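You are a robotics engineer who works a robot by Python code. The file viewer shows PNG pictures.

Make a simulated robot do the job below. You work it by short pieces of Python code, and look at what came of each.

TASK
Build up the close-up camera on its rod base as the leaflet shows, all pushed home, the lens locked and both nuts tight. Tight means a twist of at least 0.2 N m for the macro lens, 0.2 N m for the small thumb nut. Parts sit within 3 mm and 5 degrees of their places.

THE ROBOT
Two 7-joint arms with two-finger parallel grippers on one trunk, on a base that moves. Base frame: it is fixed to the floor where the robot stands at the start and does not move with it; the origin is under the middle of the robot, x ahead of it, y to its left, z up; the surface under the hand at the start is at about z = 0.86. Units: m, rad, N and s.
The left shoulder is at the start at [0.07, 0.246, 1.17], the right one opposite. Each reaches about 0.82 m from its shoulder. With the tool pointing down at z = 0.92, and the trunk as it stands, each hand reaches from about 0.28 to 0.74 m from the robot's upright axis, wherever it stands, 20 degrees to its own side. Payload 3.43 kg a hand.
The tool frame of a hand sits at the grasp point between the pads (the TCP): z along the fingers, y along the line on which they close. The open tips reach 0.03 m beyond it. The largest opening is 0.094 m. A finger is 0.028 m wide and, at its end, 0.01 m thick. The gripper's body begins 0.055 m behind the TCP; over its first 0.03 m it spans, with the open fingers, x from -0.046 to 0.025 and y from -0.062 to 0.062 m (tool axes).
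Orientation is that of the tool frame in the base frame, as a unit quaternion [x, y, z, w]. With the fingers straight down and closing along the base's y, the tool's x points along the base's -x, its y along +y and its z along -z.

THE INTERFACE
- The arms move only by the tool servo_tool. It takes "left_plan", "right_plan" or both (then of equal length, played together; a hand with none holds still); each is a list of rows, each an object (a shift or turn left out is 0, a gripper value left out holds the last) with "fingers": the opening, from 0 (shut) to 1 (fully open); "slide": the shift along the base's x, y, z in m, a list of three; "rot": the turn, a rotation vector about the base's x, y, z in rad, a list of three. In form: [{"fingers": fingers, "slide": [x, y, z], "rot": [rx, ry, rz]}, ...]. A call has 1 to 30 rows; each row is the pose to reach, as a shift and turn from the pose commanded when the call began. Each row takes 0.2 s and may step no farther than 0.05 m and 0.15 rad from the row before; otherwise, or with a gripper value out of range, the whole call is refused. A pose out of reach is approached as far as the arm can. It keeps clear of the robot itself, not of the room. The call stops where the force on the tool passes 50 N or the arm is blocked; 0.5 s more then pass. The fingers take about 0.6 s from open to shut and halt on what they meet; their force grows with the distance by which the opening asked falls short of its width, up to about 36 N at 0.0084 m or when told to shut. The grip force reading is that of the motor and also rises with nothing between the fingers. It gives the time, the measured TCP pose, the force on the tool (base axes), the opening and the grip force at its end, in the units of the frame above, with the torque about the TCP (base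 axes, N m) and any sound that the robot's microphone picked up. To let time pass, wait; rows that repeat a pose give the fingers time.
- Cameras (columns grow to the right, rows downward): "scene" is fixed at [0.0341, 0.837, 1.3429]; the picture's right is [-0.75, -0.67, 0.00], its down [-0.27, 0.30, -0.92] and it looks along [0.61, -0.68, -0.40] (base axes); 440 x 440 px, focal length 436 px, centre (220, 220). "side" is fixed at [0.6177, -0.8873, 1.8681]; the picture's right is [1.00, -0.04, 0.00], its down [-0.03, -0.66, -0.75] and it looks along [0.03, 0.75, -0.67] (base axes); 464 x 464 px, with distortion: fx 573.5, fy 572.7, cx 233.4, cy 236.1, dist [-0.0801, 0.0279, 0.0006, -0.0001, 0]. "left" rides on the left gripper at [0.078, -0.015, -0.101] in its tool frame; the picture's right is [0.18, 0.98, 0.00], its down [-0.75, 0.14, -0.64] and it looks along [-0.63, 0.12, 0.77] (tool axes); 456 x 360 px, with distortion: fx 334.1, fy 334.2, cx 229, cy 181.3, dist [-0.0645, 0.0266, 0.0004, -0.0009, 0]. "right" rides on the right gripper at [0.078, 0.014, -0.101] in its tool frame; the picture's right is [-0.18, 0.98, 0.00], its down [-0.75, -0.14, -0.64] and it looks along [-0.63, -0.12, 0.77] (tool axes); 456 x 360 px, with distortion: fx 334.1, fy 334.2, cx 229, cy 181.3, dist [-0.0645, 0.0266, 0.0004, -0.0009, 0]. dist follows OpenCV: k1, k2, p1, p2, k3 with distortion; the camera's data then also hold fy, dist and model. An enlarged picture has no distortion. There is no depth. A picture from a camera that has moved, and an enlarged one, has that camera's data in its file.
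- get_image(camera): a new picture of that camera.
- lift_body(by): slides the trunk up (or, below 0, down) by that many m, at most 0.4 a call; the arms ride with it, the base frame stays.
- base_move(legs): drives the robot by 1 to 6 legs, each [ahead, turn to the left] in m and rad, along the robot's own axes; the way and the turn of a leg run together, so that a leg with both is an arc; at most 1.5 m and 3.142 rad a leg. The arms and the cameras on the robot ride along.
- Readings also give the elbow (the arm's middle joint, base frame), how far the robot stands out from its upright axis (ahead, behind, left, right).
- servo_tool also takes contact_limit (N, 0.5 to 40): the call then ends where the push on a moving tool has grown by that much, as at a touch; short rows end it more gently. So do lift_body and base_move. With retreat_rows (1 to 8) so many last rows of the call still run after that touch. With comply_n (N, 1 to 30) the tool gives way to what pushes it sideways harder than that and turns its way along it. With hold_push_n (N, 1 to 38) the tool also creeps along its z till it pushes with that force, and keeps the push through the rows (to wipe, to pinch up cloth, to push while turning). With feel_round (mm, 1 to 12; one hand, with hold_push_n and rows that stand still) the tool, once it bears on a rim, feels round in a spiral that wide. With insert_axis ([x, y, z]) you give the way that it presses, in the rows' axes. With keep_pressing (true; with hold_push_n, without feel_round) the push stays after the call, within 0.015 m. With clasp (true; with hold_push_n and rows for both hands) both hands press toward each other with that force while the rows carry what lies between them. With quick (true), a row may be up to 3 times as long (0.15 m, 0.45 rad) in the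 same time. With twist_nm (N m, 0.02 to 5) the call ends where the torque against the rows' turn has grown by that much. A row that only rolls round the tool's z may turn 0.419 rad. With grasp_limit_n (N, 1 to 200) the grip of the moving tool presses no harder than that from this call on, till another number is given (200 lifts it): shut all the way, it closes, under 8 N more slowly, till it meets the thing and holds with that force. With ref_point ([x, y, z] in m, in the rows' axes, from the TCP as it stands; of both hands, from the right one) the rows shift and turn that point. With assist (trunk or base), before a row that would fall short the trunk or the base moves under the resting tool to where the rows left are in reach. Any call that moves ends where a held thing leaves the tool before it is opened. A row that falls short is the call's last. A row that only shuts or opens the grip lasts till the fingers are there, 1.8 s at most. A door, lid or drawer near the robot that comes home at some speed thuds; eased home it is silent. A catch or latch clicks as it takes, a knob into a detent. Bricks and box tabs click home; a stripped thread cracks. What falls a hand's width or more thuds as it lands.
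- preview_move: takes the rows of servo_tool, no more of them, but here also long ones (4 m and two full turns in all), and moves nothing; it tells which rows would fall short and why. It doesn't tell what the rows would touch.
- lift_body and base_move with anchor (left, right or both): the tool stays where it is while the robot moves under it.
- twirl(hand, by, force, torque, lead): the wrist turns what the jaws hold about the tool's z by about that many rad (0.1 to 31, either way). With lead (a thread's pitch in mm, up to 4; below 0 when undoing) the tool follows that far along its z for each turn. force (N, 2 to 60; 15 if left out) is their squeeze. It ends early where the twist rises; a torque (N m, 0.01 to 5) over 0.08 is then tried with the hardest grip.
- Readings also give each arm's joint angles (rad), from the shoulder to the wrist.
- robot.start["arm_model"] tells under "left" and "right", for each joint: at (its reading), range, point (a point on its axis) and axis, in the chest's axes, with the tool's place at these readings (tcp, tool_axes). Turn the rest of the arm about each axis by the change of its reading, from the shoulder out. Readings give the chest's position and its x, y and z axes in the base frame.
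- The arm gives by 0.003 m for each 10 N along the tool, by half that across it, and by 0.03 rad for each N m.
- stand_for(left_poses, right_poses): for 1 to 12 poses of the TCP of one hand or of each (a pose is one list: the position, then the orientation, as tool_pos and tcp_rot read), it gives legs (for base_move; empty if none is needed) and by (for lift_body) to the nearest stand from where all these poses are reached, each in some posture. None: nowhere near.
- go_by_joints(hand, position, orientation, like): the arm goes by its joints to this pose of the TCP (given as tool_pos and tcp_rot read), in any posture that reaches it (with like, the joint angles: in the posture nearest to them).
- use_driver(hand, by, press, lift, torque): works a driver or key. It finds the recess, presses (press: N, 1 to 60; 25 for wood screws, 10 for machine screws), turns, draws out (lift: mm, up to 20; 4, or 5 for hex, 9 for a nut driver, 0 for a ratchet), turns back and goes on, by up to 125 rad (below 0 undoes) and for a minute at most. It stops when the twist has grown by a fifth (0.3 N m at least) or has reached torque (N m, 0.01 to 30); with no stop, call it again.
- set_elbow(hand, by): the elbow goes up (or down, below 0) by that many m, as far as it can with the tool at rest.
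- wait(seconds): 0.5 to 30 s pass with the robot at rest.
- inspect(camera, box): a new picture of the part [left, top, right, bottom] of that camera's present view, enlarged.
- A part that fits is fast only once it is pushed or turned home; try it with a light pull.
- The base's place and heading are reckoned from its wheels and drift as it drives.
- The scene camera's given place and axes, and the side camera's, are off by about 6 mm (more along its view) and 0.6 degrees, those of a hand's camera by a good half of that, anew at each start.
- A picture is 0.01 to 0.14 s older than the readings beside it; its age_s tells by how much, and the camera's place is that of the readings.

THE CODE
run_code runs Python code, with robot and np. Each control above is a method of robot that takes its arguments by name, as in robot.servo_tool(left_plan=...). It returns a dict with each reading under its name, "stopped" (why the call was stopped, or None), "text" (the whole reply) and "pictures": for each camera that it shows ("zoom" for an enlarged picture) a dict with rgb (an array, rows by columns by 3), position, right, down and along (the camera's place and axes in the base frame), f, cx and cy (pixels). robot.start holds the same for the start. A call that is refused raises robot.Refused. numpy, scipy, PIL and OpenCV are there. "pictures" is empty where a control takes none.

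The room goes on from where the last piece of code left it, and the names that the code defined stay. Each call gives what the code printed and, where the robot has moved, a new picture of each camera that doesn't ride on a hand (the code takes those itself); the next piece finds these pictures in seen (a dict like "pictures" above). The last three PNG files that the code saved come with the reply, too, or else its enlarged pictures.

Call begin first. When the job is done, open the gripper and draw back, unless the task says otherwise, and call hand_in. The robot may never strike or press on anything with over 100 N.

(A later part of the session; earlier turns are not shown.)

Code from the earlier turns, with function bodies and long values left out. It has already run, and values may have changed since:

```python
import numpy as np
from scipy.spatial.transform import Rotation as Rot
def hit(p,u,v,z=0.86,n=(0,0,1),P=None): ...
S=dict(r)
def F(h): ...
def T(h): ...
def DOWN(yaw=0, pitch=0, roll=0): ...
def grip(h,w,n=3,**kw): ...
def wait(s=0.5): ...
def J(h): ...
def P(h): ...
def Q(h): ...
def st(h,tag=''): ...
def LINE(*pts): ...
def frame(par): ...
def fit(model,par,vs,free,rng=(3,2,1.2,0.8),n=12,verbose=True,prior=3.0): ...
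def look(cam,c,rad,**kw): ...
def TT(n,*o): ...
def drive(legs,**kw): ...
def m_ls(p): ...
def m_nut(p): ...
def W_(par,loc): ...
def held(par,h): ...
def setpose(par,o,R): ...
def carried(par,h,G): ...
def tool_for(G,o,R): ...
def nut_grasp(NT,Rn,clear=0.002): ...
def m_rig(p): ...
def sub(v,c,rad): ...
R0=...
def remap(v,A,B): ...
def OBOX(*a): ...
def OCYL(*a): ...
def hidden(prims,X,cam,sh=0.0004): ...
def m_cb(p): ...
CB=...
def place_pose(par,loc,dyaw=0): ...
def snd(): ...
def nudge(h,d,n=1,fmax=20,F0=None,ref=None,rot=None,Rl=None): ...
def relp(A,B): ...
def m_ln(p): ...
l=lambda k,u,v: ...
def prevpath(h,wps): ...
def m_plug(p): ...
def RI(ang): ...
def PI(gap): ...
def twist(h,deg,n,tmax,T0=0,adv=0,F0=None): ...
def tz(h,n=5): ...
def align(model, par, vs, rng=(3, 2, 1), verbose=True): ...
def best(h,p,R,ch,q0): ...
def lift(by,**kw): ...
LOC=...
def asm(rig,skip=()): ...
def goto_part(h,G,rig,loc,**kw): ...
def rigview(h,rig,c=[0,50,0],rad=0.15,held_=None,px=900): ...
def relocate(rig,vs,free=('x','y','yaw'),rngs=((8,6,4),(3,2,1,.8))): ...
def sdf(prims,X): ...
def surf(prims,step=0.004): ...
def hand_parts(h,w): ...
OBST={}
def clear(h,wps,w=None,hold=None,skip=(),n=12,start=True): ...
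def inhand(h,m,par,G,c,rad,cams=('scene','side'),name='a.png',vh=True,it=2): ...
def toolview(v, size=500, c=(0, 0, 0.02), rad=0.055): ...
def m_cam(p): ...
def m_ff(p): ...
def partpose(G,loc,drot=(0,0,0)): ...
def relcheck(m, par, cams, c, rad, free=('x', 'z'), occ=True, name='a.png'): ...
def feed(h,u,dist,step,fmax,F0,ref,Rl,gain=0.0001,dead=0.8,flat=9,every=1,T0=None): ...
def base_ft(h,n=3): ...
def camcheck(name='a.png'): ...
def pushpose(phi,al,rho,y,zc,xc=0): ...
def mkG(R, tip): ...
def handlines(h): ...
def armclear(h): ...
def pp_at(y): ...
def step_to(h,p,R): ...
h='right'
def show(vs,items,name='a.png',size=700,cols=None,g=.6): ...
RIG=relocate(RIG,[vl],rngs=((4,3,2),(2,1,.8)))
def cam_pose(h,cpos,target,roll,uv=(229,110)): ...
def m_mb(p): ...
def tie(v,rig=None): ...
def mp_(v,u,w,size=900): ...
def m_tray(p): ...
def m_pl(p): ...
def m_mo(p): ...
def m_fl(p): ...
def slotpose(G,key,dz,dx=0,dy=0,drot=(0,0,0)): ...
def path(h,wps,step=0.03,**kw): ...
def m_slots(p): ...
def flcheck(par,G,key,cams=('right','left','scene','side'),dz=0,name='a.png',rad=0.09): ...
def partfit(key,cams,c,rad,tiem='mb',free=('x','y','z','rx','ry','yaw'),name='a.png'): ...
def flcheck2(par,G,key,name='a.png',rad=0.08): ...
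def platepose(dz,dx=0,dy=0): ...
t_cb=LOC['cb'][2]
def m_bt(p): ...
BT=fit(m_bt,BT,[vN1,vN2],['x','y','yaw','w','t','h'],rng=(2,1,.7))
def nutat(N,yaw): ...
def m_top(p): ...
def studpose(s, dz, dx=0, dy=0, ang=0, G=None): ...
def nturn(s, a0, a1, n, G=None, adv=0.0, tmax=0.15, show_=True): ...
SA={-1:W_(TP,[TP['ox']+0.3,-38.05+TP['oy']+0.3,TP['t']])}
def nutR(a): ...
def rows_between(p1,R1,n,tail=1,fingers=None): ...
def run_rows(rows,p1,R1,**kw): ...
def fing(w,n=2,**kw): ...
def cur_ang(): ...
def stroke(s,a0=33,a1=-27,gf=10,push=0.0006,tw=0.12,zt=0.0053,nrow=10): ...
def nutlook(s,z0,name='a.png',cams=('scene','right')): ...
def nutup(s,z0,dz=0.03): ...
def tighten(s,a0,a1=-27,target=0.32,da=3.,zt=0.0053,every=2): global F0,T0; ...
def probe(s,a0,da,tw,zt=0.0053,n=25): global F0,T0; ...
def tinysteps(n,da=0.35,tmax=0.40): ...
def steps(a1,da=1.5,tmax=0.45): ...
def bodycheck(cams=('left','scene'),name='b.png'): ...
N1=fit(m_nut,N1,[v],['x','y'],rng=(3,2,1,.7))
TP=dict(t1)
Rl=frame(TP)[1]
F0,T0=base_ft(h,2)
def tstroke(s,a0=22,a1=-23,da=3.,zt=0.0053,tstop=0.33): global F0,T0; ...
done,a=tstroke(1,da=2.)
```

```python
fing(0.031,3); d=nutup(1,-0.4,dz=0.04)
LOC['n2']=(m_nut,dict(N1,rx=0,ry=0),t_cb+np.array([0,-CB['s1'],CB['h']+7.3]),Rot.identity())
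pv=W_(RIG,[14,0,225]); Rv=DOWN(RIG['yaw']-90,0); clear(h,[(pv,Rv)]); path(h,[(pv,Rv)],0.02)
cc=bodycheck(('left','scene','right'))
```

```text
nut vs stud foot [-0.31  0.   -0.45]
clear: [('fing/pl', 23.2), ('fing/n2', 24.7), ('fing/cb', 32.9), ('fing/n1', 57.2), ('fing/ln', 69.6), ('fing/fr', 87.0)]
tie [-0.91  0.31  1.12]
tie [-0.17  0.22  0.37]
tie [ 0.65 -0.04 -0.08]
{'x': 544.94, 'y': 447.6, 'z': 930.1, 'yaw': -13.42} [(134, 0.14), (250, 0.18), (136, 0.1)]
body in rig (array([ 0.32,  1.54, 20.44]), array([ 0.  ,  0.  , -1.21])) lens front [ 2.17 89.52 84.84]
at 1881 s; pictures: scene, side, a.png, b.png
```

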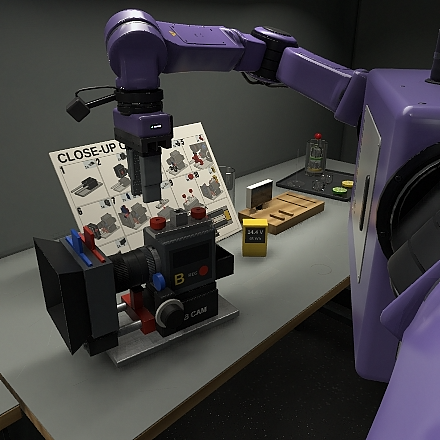

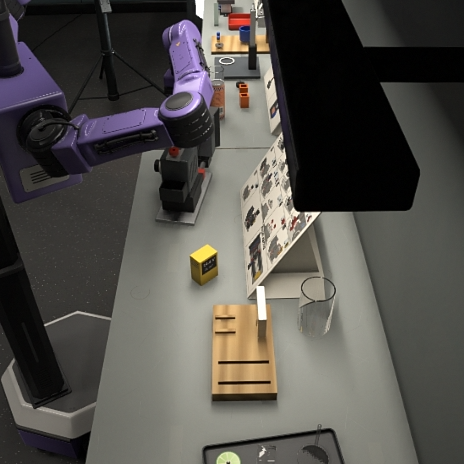

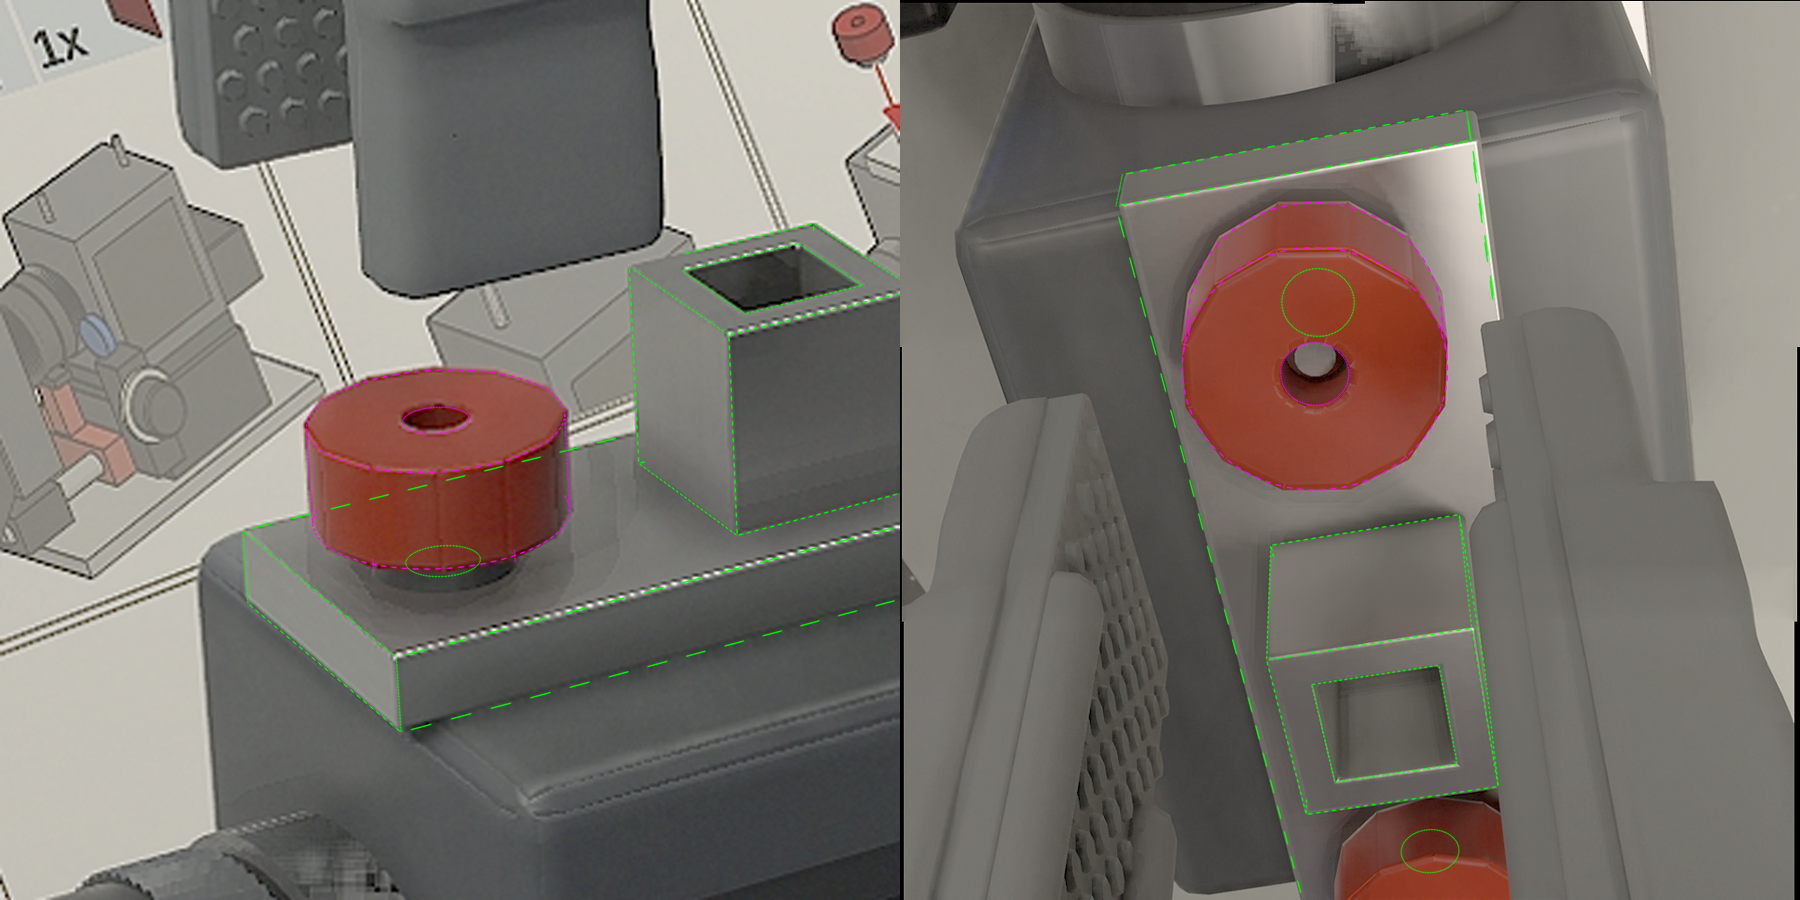

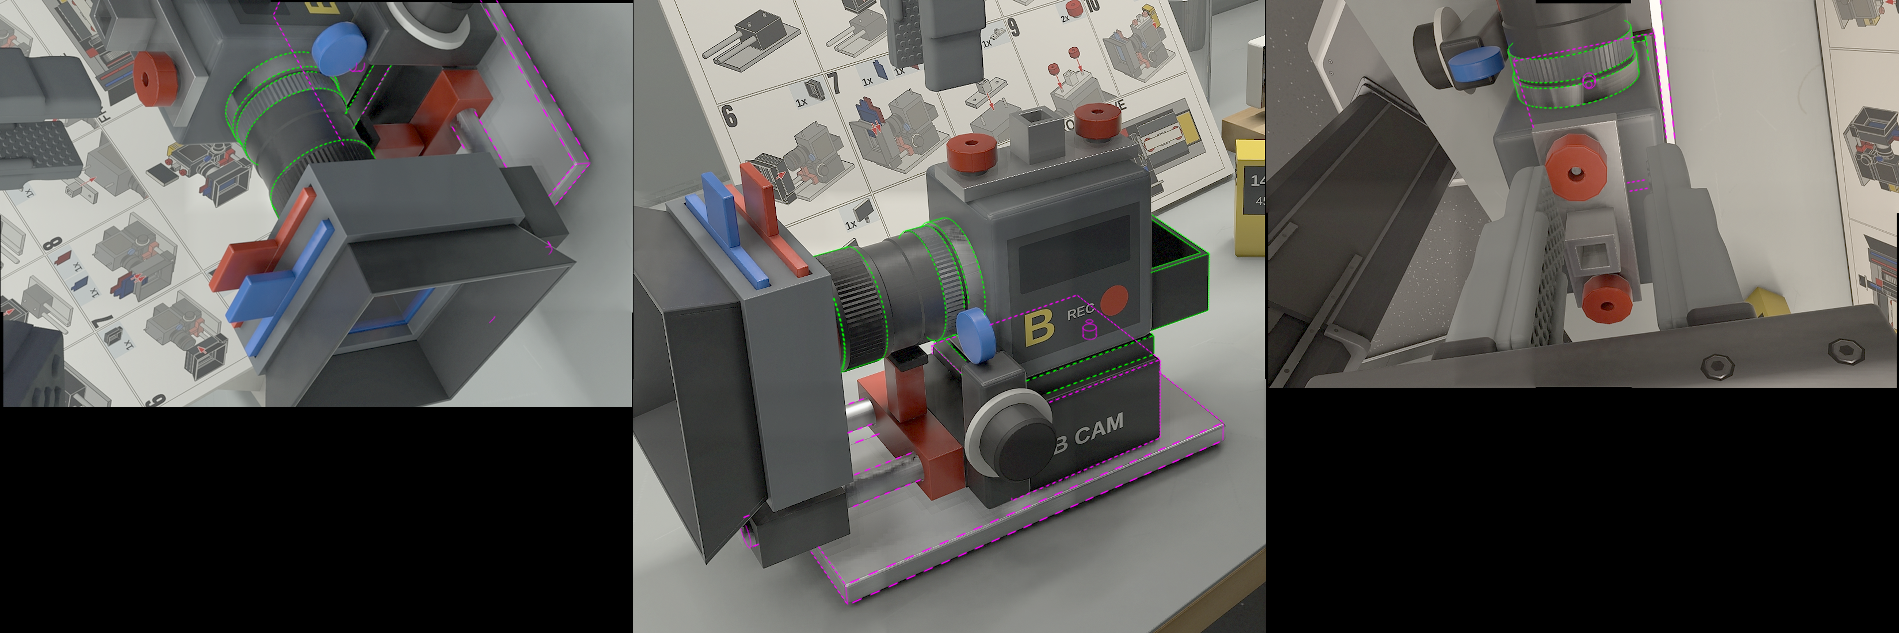

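```python
GC=mkG(DOWN(-90,0),[0,0,13])
pc,Rc=tool_for(GC,*frame(TP))
path(h,[(pc+[0,0,0.035],Rc)],0.015,fingers=0.34)
def platefit():
    v=look(h,W_(TP,[0,10,10]),0.065,px=1000); v['occ']=asm(RIG,skip=('pl','cb'))
    return fit(m_pl,TP,[v],['x','y','yaw'],rng=(2,1,.7),prior=2),v
t1,v=platefit(); TP.update(x=t1['x'],y=t1['y'],yaw=t1['yaw'])
pc,Rc=tool_for(GC,*frame(TP)); c=clear(h,[(pc,Rc)],skip=('pl',))
path(h,[(pc,Rc)],0.006,contact_limit=3); F0,T0=base_ft(h,3)
def scenebody():
    v=remap(look('scene',W_(RIG,[0,0,60]),0.17,px=1100),R0,RIG); v['occ']=asm(RIG); r1=fit(m_rig,RIG,[v],['x','y','z'],rng=(3,2,1),prior=1.,verbose=False); v['position']=v['position']-(frame(r1)[0]-frame(RIG)[0])
    c0=setpose({'ll':78.7},*place_pose(RIG,t_cb)); v['occ']=asm(RIG,skip=('cb','ln'))+[(m_rig,RIG)]
    c1=fit(m_cam,c0,[v],['x','y','yaw'],rng=(3,2,1,.7),prior=2,verbose=False); return relp(RIG,c1)
print('before',scenebody())
grip(h,0.025,3); grip(h,0.0,4,grasp_limit_n=200); f,t=base_ft(h,2); print(Rl.inv().apply(f-F0),t-T0,scenebody())
for i in range(3):
    R1=Rot.from_euler('z',0.4,degrees=True)*Q(h); r=run_rows(rows_between(P(h),R1,1,3),P(h),R1); print('Tz %.2f'%(T(h)-T0)[2],Rl.inv().apply(F(h)-F0).round(1),scenebody())
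```

```text
{'x': 533.47, 'y': 398.9, 'yaw': -14.54} [(185, 0.12)]
clear: [('fing/cb', 12.5), ('fing/n2', 14.7), ('fing/n1', 15.9), ('fing/ln', 55.8), ('palm/n1', 74.3), ('palm/n2', 74.3)]
before (array([ 0.68,  1.01, 19.9 ]), array([ 0.  ,  0.  , -1.03]))
grip right p [0.5335 0.3986 1.0868] z [-0.001 -0.    -1.   ] y [ 0.968 -0.253 -0.001] F [-0.18  0.16  0.19] T [ 0.   -0.02  0.02] op 0.0251 g 0.1 elb [0.57 0.06 1.27] stop None
grip right p [0.5335 0.3986 1.0868] z [-0.001 -0.    -1.   ] y [ 0.968 -0.253 -0.001] F [ 0.79 -0.3   0.41] T [-0.02  0.01  0.01] op 0.0213 g 35.7 elb [0.57 0.06 1.27] stop None
[ 1.0599 -0.5125  0.0217] [ 0.0167 -0.0367  0.0467] (array([ 0.65,  1.02, 19.9 ]), array([ 0.  ,  0.  , -1.04]))
Tz -0.18 [1.2 1.6 0.5] (array([ 0.65,  1.04, 19.9 ]), array([ 0.  ,  0.  , -1.02]))
Tz -0.20 [1.3 1.7 0.6] (array([ 0.67,  1.06, 19.9 ]), array([ 0.,  0., -1.]))
Tz -0.17 [1.3 1.6 0.7] (array([-0.03,  0.85, 19.9 ]), array([ 0.  ,  0.  , -0.38]))
at 1893 s; pictures: scene, side, 5222_zoom.png, 5223_zoom.png, 5224_zoom.png
```

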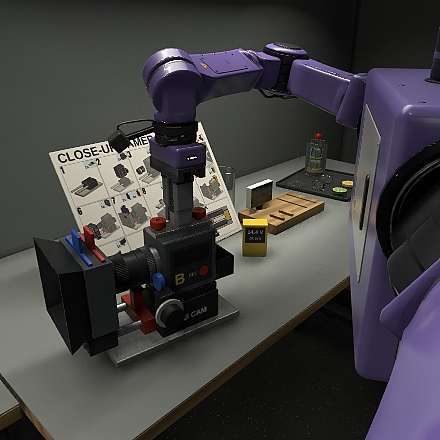

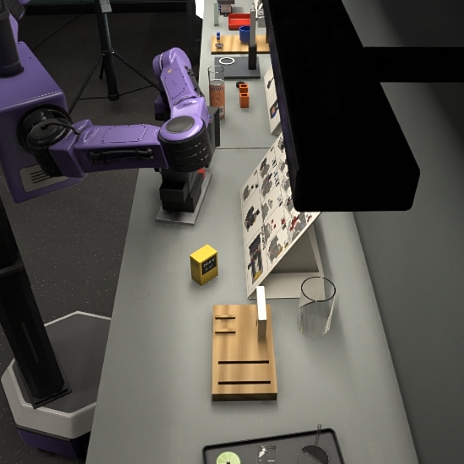

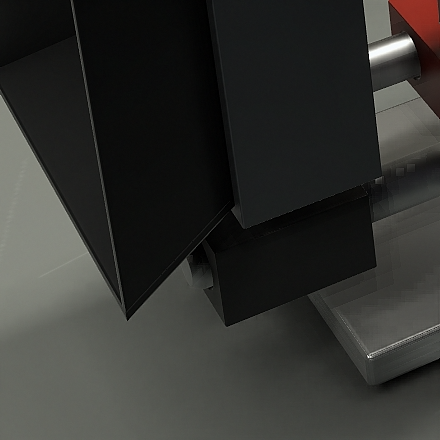

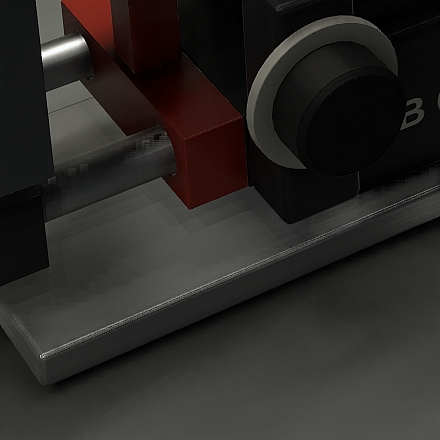

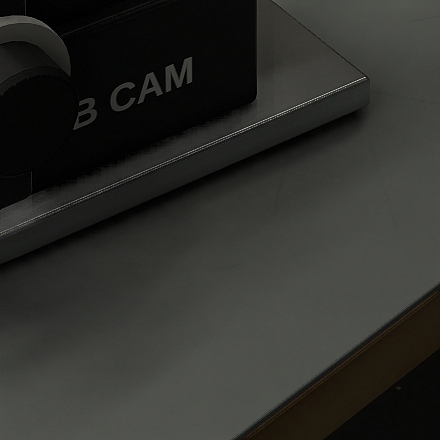

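```python
R1=Rot.from_euler('z',0.3,degrees=True)*Q(h); r=run_rows(rows_between(P(h),R1,1,3),P(h),R1); print('Tz %.2f'%(T(h)-T0)[2],scenebody())
grip(h,0.031,3); path(h,[(P(h)+[0,0,0.04],Q(h))],0.008,contact_limit=3); print(scenebody())
TP['yaw']+=0.9; t1,v=platefit(); TP.update(x=t1['x'],y=t1['y'],yaw=t1['yaw']); print(relp(RIG,TP))
show([v],[(m_pl,TP)],'a.png',800)
```

```text
Tz -0.16 (array([-0.08,  0.83, 19.9 ]), array([ 0.  ,  0.  , -0.28]))
grip right p [0.5335 0.3986 1.0868] z [-0.001 -0.    -1.   ] y [ 0.974 -0.227 -0.001] F [0.15 0.29 0.1 ] T [ 0.   -0.01  0.  ] op 0.0312 g 0.0 elb [0.58 0.06 1.27] stop None
(array([-0.02,  0.83, 19.9 ]), array([ 0.  ,  0.  , -0.29]))
{'x': 532.81, 'y': 398.26, 'yaw': -13.72} [(187, 0.1)]
(array([ -1.1 , -49.25, 134.21]), array([ 0.  ,  0.  , -1.51]))
at 1897 s; pictures: scene, side, a.png
```

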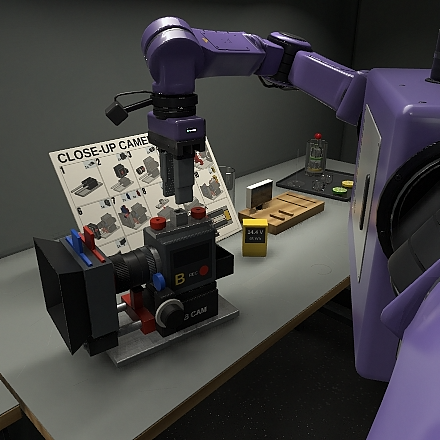

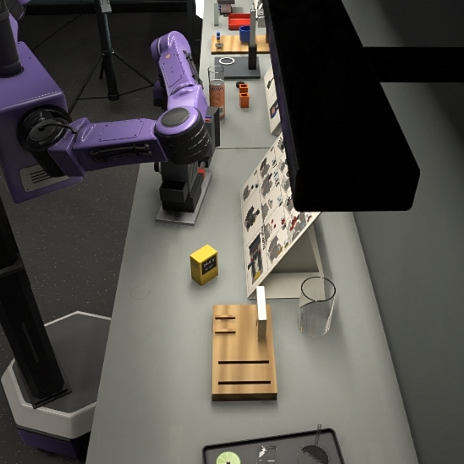

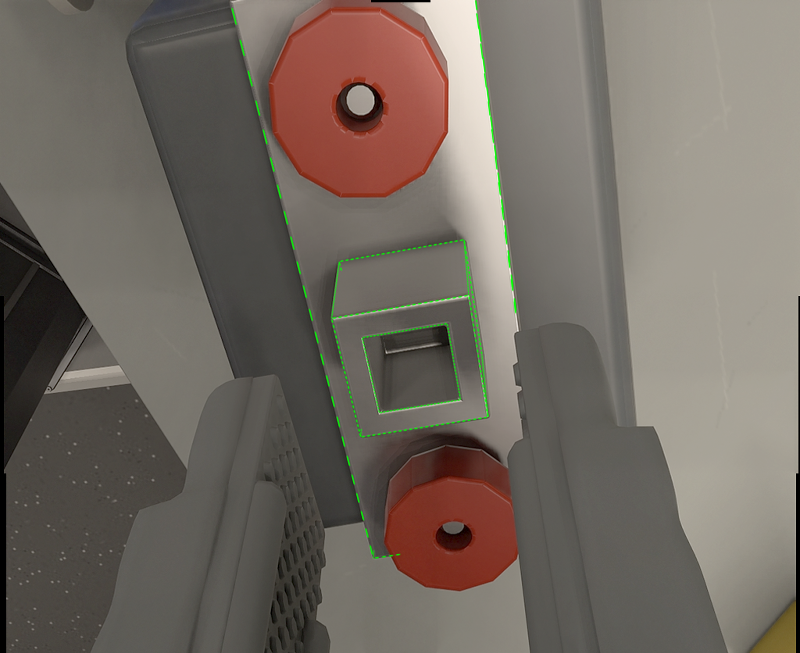

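```python
Rb2=DOWN(RIG['yaw']-270,0); Rb1=DOWN(RIG['yaw']-180,0)
wps=[(W_(RIG,[10,-70,225]),DOWN(RIG['yaw']-130,0)),(W_(RIG,[30,-125,205]),Rb1),(W_(RIG,[-14,-135,205]),Rb2)]
c=clear(h,wps,w=0.07); r=prevpath(h,wps+[(W_(RIG,[0,-119,127]),Rb2)])
if c>0.01:
    path(h,wps[:2],0.03,fingers=0.75); cb=dict(zip(LOC,asm(RIG)))['cb'][1]; vP1=look(h,W_(cb,[0,-112,70]),0.075,px=1000); print(J(h))
    path(h,wps[2:],0.03); vP2=look(h,W_(cb,[0,-112,70]),0.075,px=1000); print(J(h))
    for v in(vP1,vP2): v['occ']=asm(RIG)
    show([vP1,vP2],[(m_cb,cb),(m_pl,TP)],'a.png',950,g=.4)
```

```text
clear: [('fing/n1', 17.5), ('fing/pl', 17.5), ('fing/cb', 26.5), ('fing/n2', 35.6), ('fing/ln', 90.2), ('palm/pl', 95.8)]
right every row is in reach
[1.805 1.173 1.59  2.299 1.091 2.079 1.15 ]
[1.703 1.152 1.745 2.417 1.089 2.143 2.834]
at 1907 s; pictures: scene, side, a.png
```

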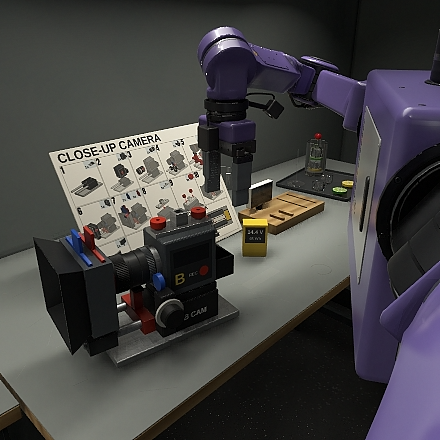

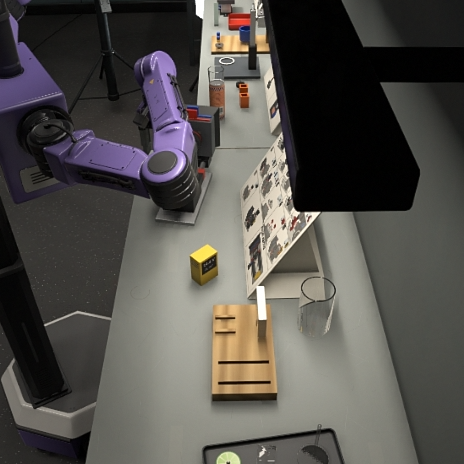

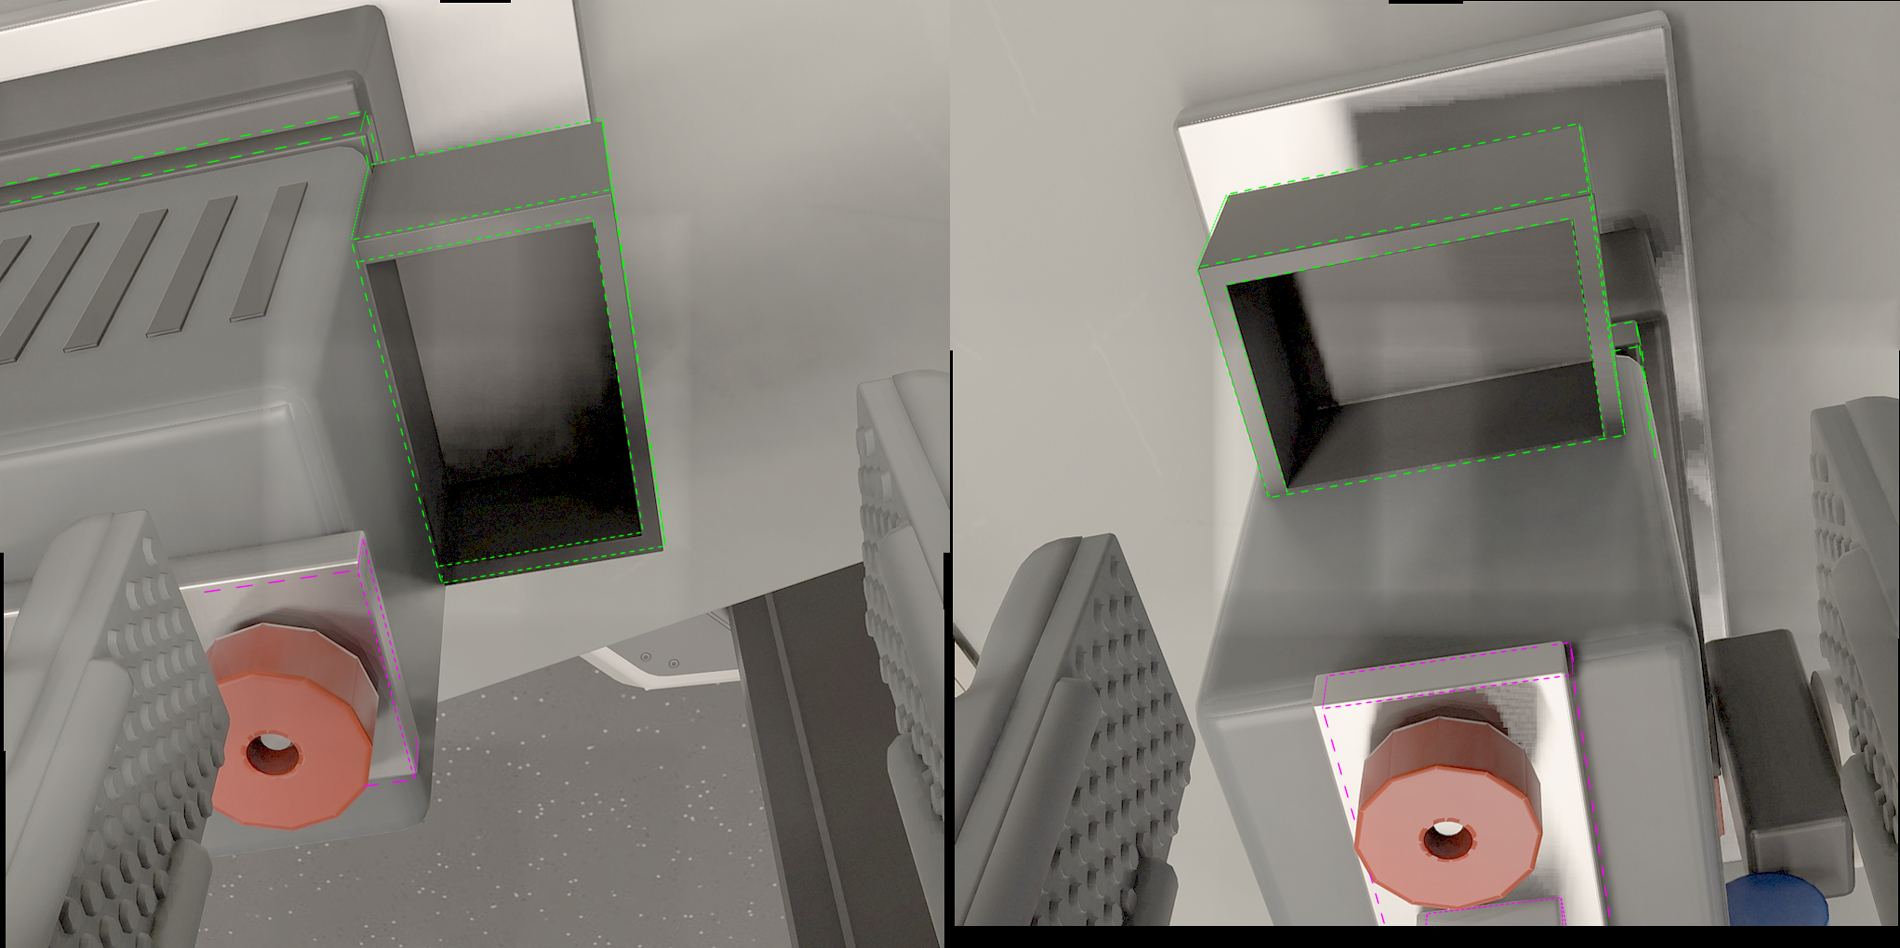

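```python
def m_pk(p):   # origin: middle of the mouth's inner rectangle
    a,b,t,d=p['a'],p['b'],p['kt'],p['d']
    return [LINE([-a-t,b,0],[-a-t,-b-t,0],[a+t,-b-t,0],[a+t,b,0]),LINE([-a,b,0],[-a,-b,0],[a,-b,0],[a,b,0]),LINE([-a-t,b,0],[a+t,b,0])]
PK=setpose(dict(a=28.6,b=19.1,kt=3.6,d=34.),*place_pose(cb,[0,-98.9-19.1,49.1]))
for v in(vP1,vP2): v['occ']=[]
PK=fit(m_pk,PK,[vP1,vP2],['x','y','z','yaw','a','b','kt'],rng=(2,1.2,.7),prior=3); print(relp(cb,PK))
for v in(vP1,vP2): v['occ']=asm(RIG,skip=('pl','cb'))
t2=fit(m_pl,TP,[vP1,vP2],['x','y','z'],rng=(2.5,1.5,.7),prior=3); print('plate rear edge in pocket frame',(frame(PK)[1].inv().apply(np.array([W_(t2,[s*17.6,-51.66,0]) for s in(-1,1)])-frame(PK)[0])*1e3).round(2))
fl=TT('floor corner',mp_(vP1,446,487,950),mp_(vP2,1592-950+8,358,950))
c_=hit(*mp_(vP2,1337-950,405,950),P=W_(PK,[0,PK['b'],0]),n=frame(PK)[1].apply([0,1,0])); print('floor corner on the front wall',(frame(PK)[1].inv().apply(c_-frame(PK)[0])*1e3).round(1))
for v in(vP1,vP2): v['occ']=[]
show([vP1,vP2],[(m_pk,PK),(m_pl,t2)],'a.png',950,g=.4)
```

```text
{'x': 518.95, 'y': 330.62, 'z': 979.63, 'yaw': -12.62, 'a': 28.59, 'b': 18.43, 'kt': 3.64} [(84, 0.07), (84, 0.14)]
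(array([  -0.22, -118.59,   50.06]), array([ 0. ,  0. , -0.4]))
{'x': 533.77, 'y': 397.51, 'z': 1043.88} [(55, 0.04), (80, 0.09)]
plate rear edge in pocket frame [[-18.75  17.19  64.25]
 [ 16.44  16.52  64.25]]
floor corner [493.9 355.9 945.5] [0.27, 0.27]
floor corner on the front wall [ 21.8  18.4 -32.6]
at 1907 s; pictures: a.png
```

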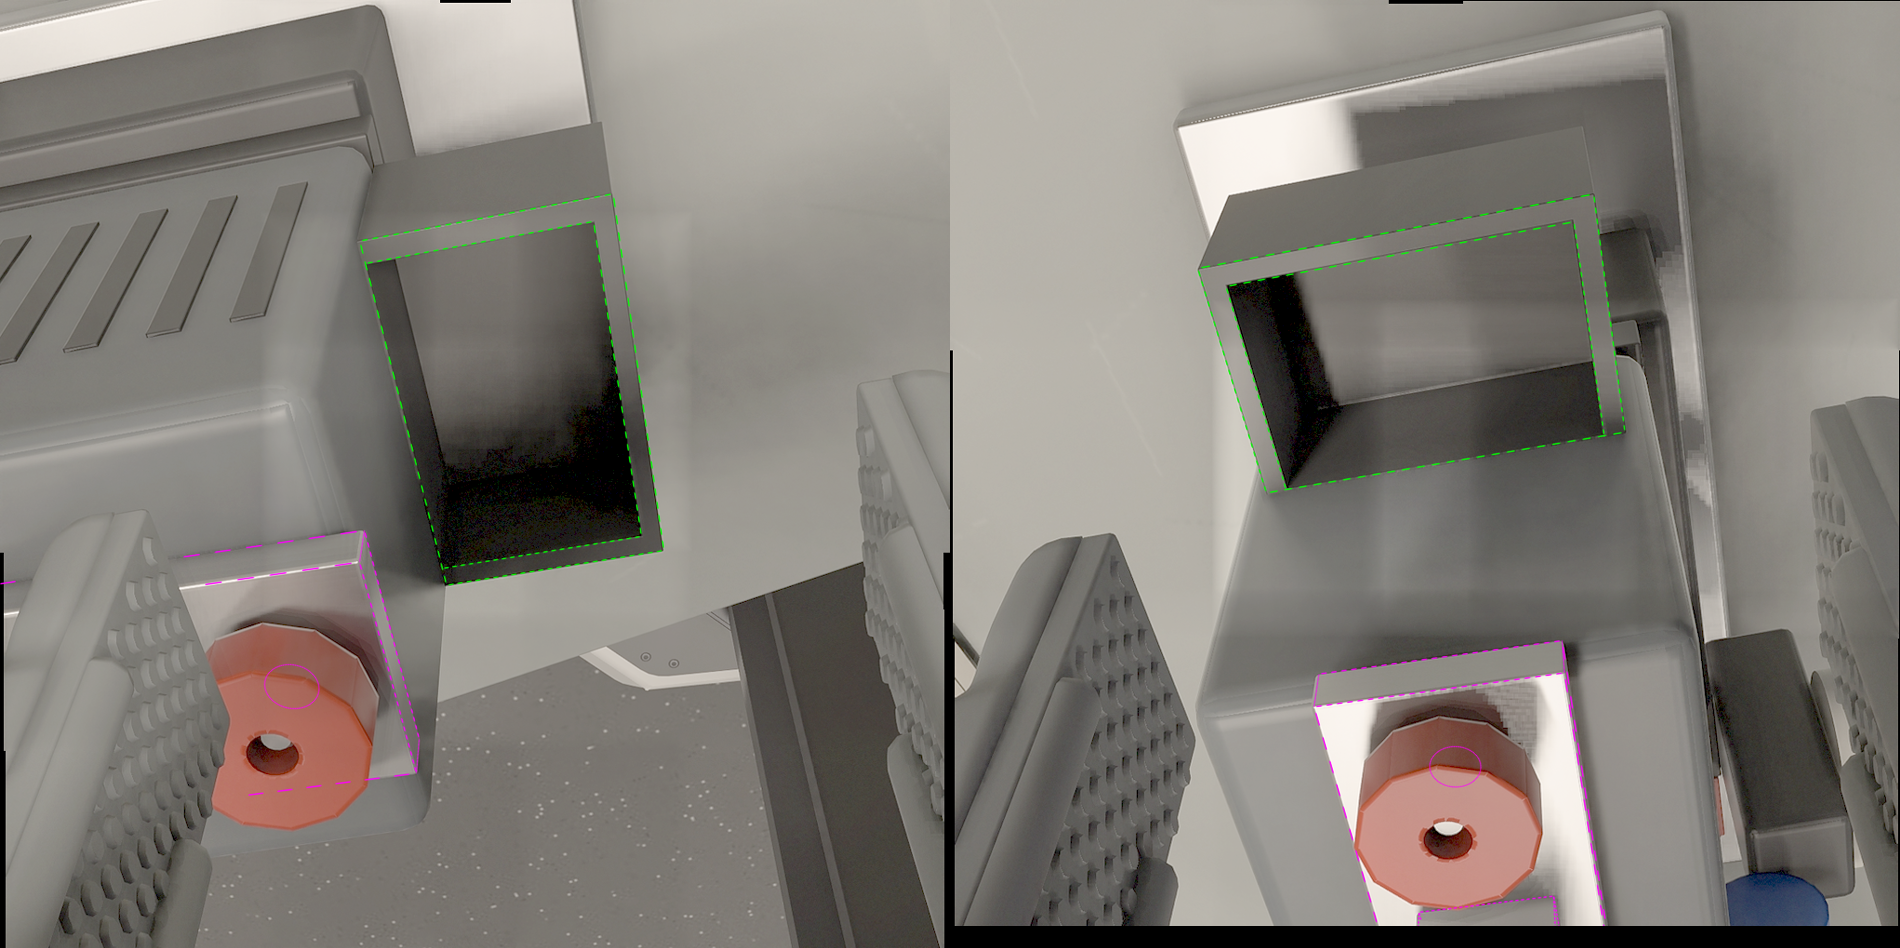

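```python
GB=mkG(DOWN(-90,0),[0,0,BT['h']-20])
pg,Rg=tool_for(GB,*frame(BT)); print(pg,np.degrees((Rg*DOWN(0,0).inv()).as_rotvec()[2]))
wps=[(np.array([0.56,0.24,1.11]),DOWN(-260,0)),(pg+[0,0,0.11],Rg),(pg+[0,0,0.04],Rg)]
c=clear(h,wps+[(pg,Rg)],w=0.072); r=prevpath(h,wps+[(pg,Rg)])
if c>0.004 and 'every row' in r['text']:
    path(h,wps[:2],0.03,fingers=0.77); vb1=look(h,W_(BT,[0,0,50]),0.075,px=900); path(h,wps[2:],0.015)
    vb2=look(h,W_(BT,[0,0,50]),0.075,px=900)
    for v in(vb1,vb2): v['occ']=[]
    b1=fit(m_bt,BT,[vb1,vb2],['x','y','yaw','w','t','h'],rng=(2,1,.7),prior=2); print(relp(BT,b1)); show([vb1,vb2],[(m_bt,b1)],'a.png',900)
```

```text
[0.5972 0.1084 0.9515] 131.59701397809908
clear: [('fing/bt', 6.5), ('fing/n1', 32.5), ('fing/pl', 38.5), ('fing/cb', 44.1), ('fing/table', 61.5), ('palm/bt', 65.0)]
right every row is in reach
{'x': 597.75, 'y': 108.03, 'yaw': -138.29, 'w': 27.99, 't': 17.95, 'h': 79.16} [(80, 0.15), (86, 0.09)]
(array([-0.17,  0.64,  0.  ]), array([0.  , 0.  , 0.12]))
at 1914 s; pictures: scene, side, a.png
```

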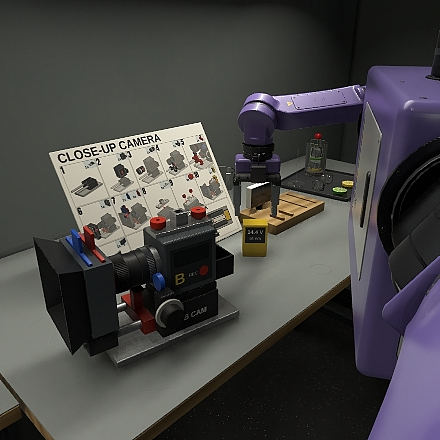

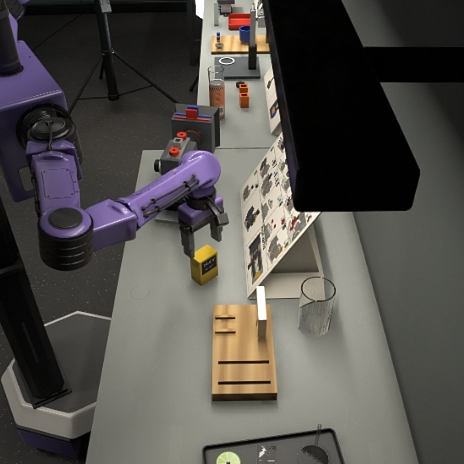

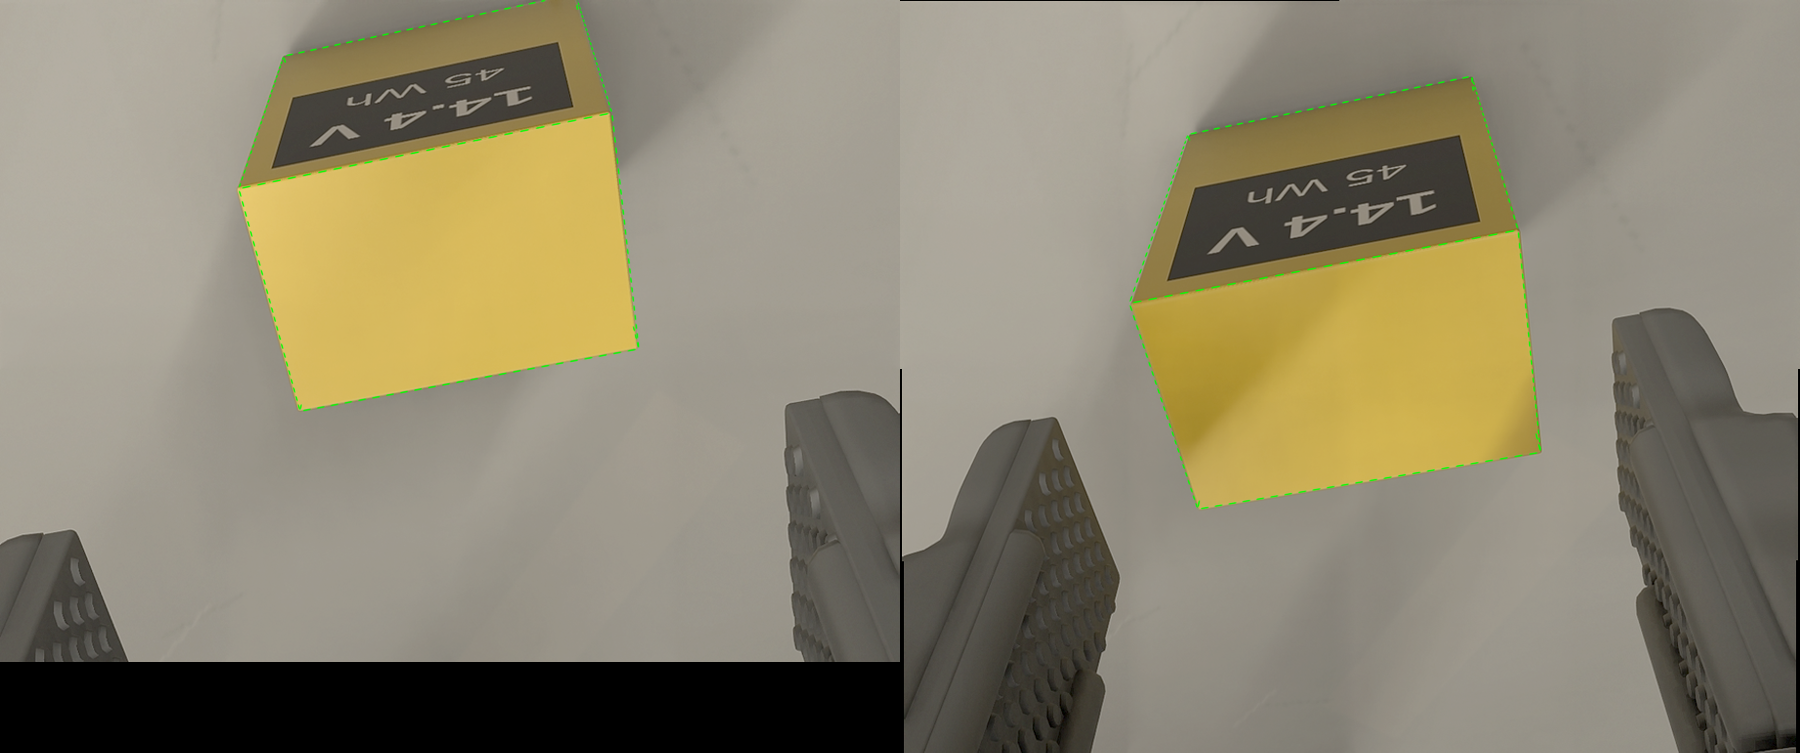

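```python
BT.update(w=27.85,t=17.8,h=80.6); b1=fit(m_bt,BT,[vb2],['x','y','yaw'],rng=(2,1,.7),prior=2); BT.update(x=b1['x'],y=b1['y'],yaw=b1['yaw'])
GB=mkG(DOWN(-90,0),[0,0,BT['h']-20]); pg,Rg=tool_for(GB,*frame(BT))
path(h,[(pg+[0,0,0.025],Rg),(pg,Rg)],0.007,contact_limit=3); F0,T0=base_ft(h,2)
grip(h,0.060,3); grip(h,0.0,5,grasp_limit_n=200); wait(); print(F(h)-F0,T(h)-T0); del OBST['bt']
path(h,[(P(h)+[0,0,0.07],Q(h))],0.015); st(h)
p,VV,vh=inhand(h,m_bt,BT,GB,[0,0,40],0.07)
```

```text
{'x': 597.83, 'y': 107.45, 'yaw': -138.11} [(86, 0.09)]
grip right p [0.5978 0.1076 0.9508] z [-0.  0. -1.] y [-0.745 -0.668 -0.   ] F [0.02 0.02 0.29] T [-0.01  0.    0.01] op 0.0603 g 0.0 elb [ 0.38 -0.14  1.22] stop None
grip right p [0.5978 0.1076 0.9508] z [-0.  0. -1.] y [-0.745 -0.668 -0.   ] F [-0.12 -0.23  0.27] T [ 0.02 -0.03 -0.02] op 0.0555 g 35.8 elb [ 0.38 -0.14  1.22] stop None
[ 0.155 -0.475  0.32 ] [-0.005 -0.     0.015]
 right p [0.5975 0.1076 1.0205] z [-0.  0. -1.] y [-0.744 -0.668  0.   ] F [ 0.12  0.13 -2.32] T [ 0.05 -0.01  0.03] op 0.0555 g 35.8 elb [ 0.37 -0.14  1.22] stop None
view off [ 0.19 -0.07 -0.57]; view off [ -1.2   15.3  -11.78]; 
{'x': 597.3, 'y': 107.93, 'z': 930.0, 'yaw': -138.27, 'rx': -0.42, 'ry': -0.05} [(80, 0.16), (74, 0.19), (63, 0.07)]
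view off [-0.11  0.18 -0.37]; view off [ -1.03  13.8  -10.51]; 
{'x': 597.26, 'y': 108.07, 'z': 930.01, 'yaw': -138.37, 'rx': -0.5, 'ry': -0.02} [(80, 0.07), (74, 0.17), (63, 0.05)]
view off [-0.1   0.06 -0.39]; view off [-0.95 12.46 -9.33]; 
rel (array([-0.09, -0.5 ,  0.07]), array([-0.49, -0.01, -0.31]))
at 1923 s; pictures: scene, side, a.png
```

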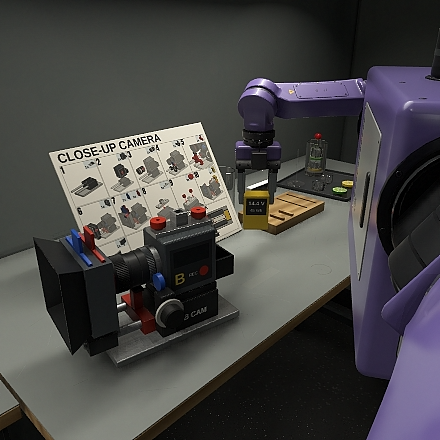

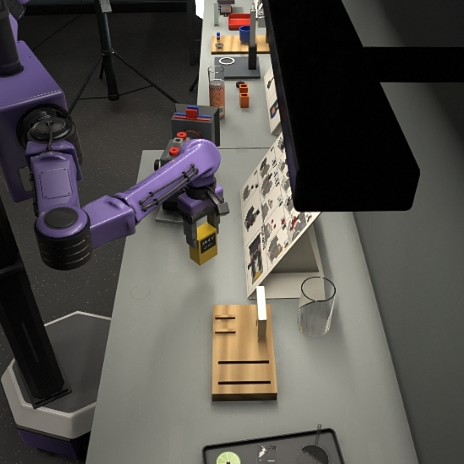

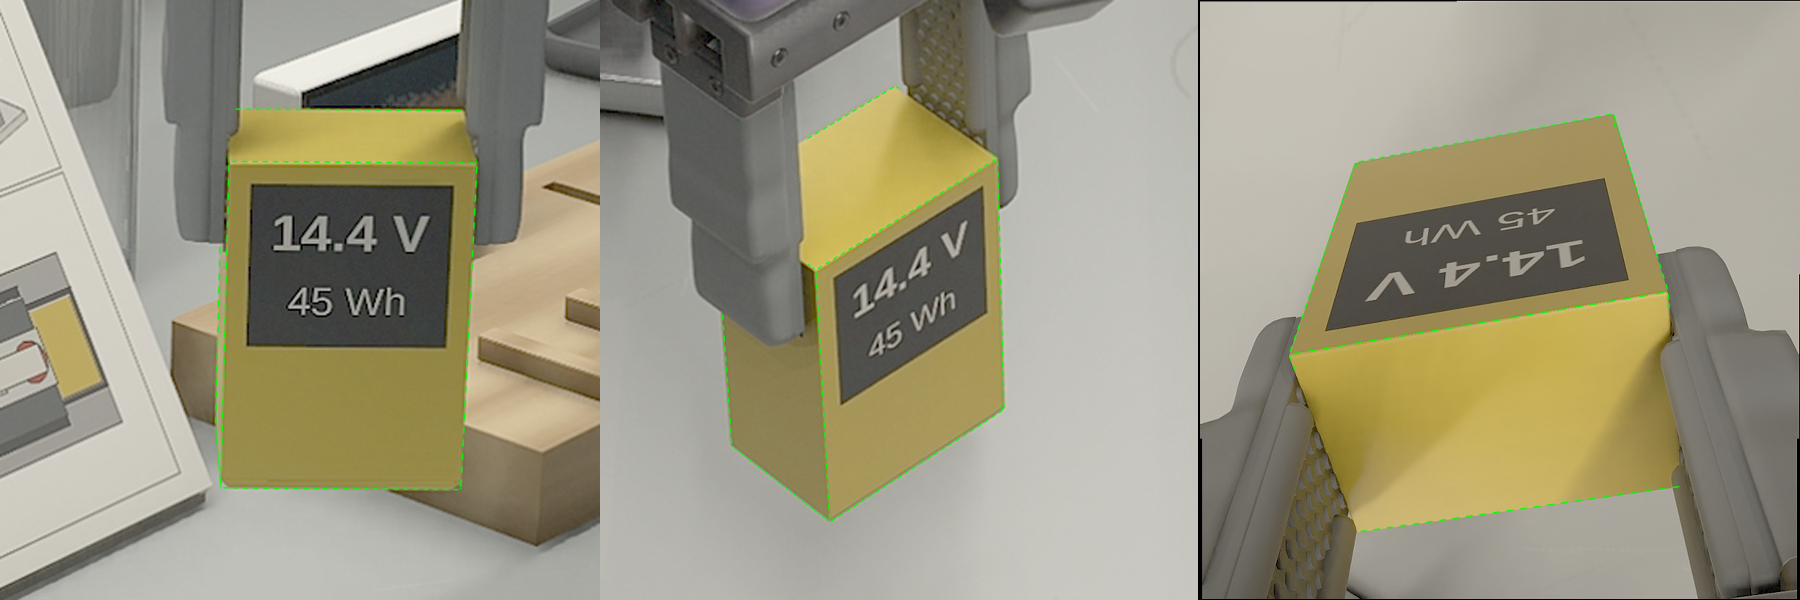

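```python
Gn=held(p,h); GBh=(Gn[0],GB[1]*Rot.from_rotvec((GB[1].inv()*Gn[1]).as_rotvec()*0.6))
def batpose(dz,tilt=2.5,dx=0,dy=0):
    o,R=place_pose(PK,[dx,dy,dz]); return tool_for(GBh,o,R*Rot.from_euler('x',tilt,degrees=True)*Rot.from_euler('z',180,degrees=True))
pb,Rb=batpose(12,dy=-40)
wps=[(np.array([0.58,0.18,1.09]),DOWN(-255,0)),(pb+[0,0,0.005],Rb),batpose(10,dy=-6)]
c=clear(h,wps,hold=(m_bt,BT,GBh),n=20); r=prevpath(h,wps+[batpose(-20),batpose(-34,0)])
def batcheck(name='a.png'):
    pf=carried(BT,h,GBh); vs=[]
    for cm in('right','scene'):
        v=look(cm,W_(PK,[0,0,20]),0.075,px=1000)
        if cm=='scene': v=remap(v,R0,RIG)
        v['occ']=[(m_bt,pf)]+asm(RIG,skip=('cb',))+[(lambda p:[OBOX(-37,37,-98.5,0,0,114.8)],cb)]
        def m_pk2(p): return m_pk(p)+[LINE([s*(p['a']+p['kt']),-p['b']-p['kt'],0],[s*(p['a']+p['kt']),-p['b']-p['kt'],-37.5]) for s in(-1,1)]
        k=fit(m_pk2,PK,[v],['x','y','z'] if cm=='scene' else ['x','y'],rng=(2,1.2,.7),prior=1.,verbose=False); print(cm,relp(PK,k)[0],end='; ')
        v['position']=v['position']-(frame(k)[0]-frame(PK)[0]); v['occ']=asm(RIG); vs.append(v)
    p=fit(m_bt,pf,vs,['x','y','z','yaw','rx','ry'],rng=(2,1.2,.7),prior=1.5,verbose=False)
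    o,R=frame(p); R2=frame(PK)[1].inv()*R*Rot.from_euler('z',180,degrees=True); b=frame(PK)[1].inv().apply(o-frame(PK)[0])*1e3
    print('\nbottom centre in pocket',b.round(2),'angles',np.degrees(R2.as_rotvec()).round(2),'| vs predicted',relp(pf,p))
    for v in vs: v['occ']=[(m_bt,p)]
    show(vs,[(m_bt,p),(m_pk,PK)],name,950,g=.45); return p,b
if c>0.003 and 'every row' in r['text']:
    path(h,wps[:2],0.025); path(h,wps[2:],0.008,contact_limit=3); st(h); print(J(h)); p,b=batcheck()
```

```text
clear: [('held/pl', 7.5), ('held/cb', 7.7), ('held/n1', 9.3), ('fing/pl', 15.3), ('fing/cb', 15.7), ('fing/n1', 23.9)]
right every row is in reach
 right p [0.5168 0.3211 1.0799] z [ 0.007  0.038 -0.999] y [-0.977  0.215  0.001] F [-0.33 -0.33 -2.57] T [ 0.   -0.01  0.  ] op 0.0555 g 36.2 elb [ 0.54 -0.02  1.24] stop None
[1.674 1.196 1.639 2.421 1.061 1.969 2.876]
right [ 0.4  -0.45  0.  ]; scene [ 0.02  0.57 -0.57]; 
bottom centre in pocket [-0.55 -5.56 10.45] angles [2.69 0.08 0.2 ] | vs predicted (array([ 0.53, -0.13,  0.63]), array([-0.16, -0.  ,  0.19]))
at 1930 s; pictures: scene, side, a.png
```

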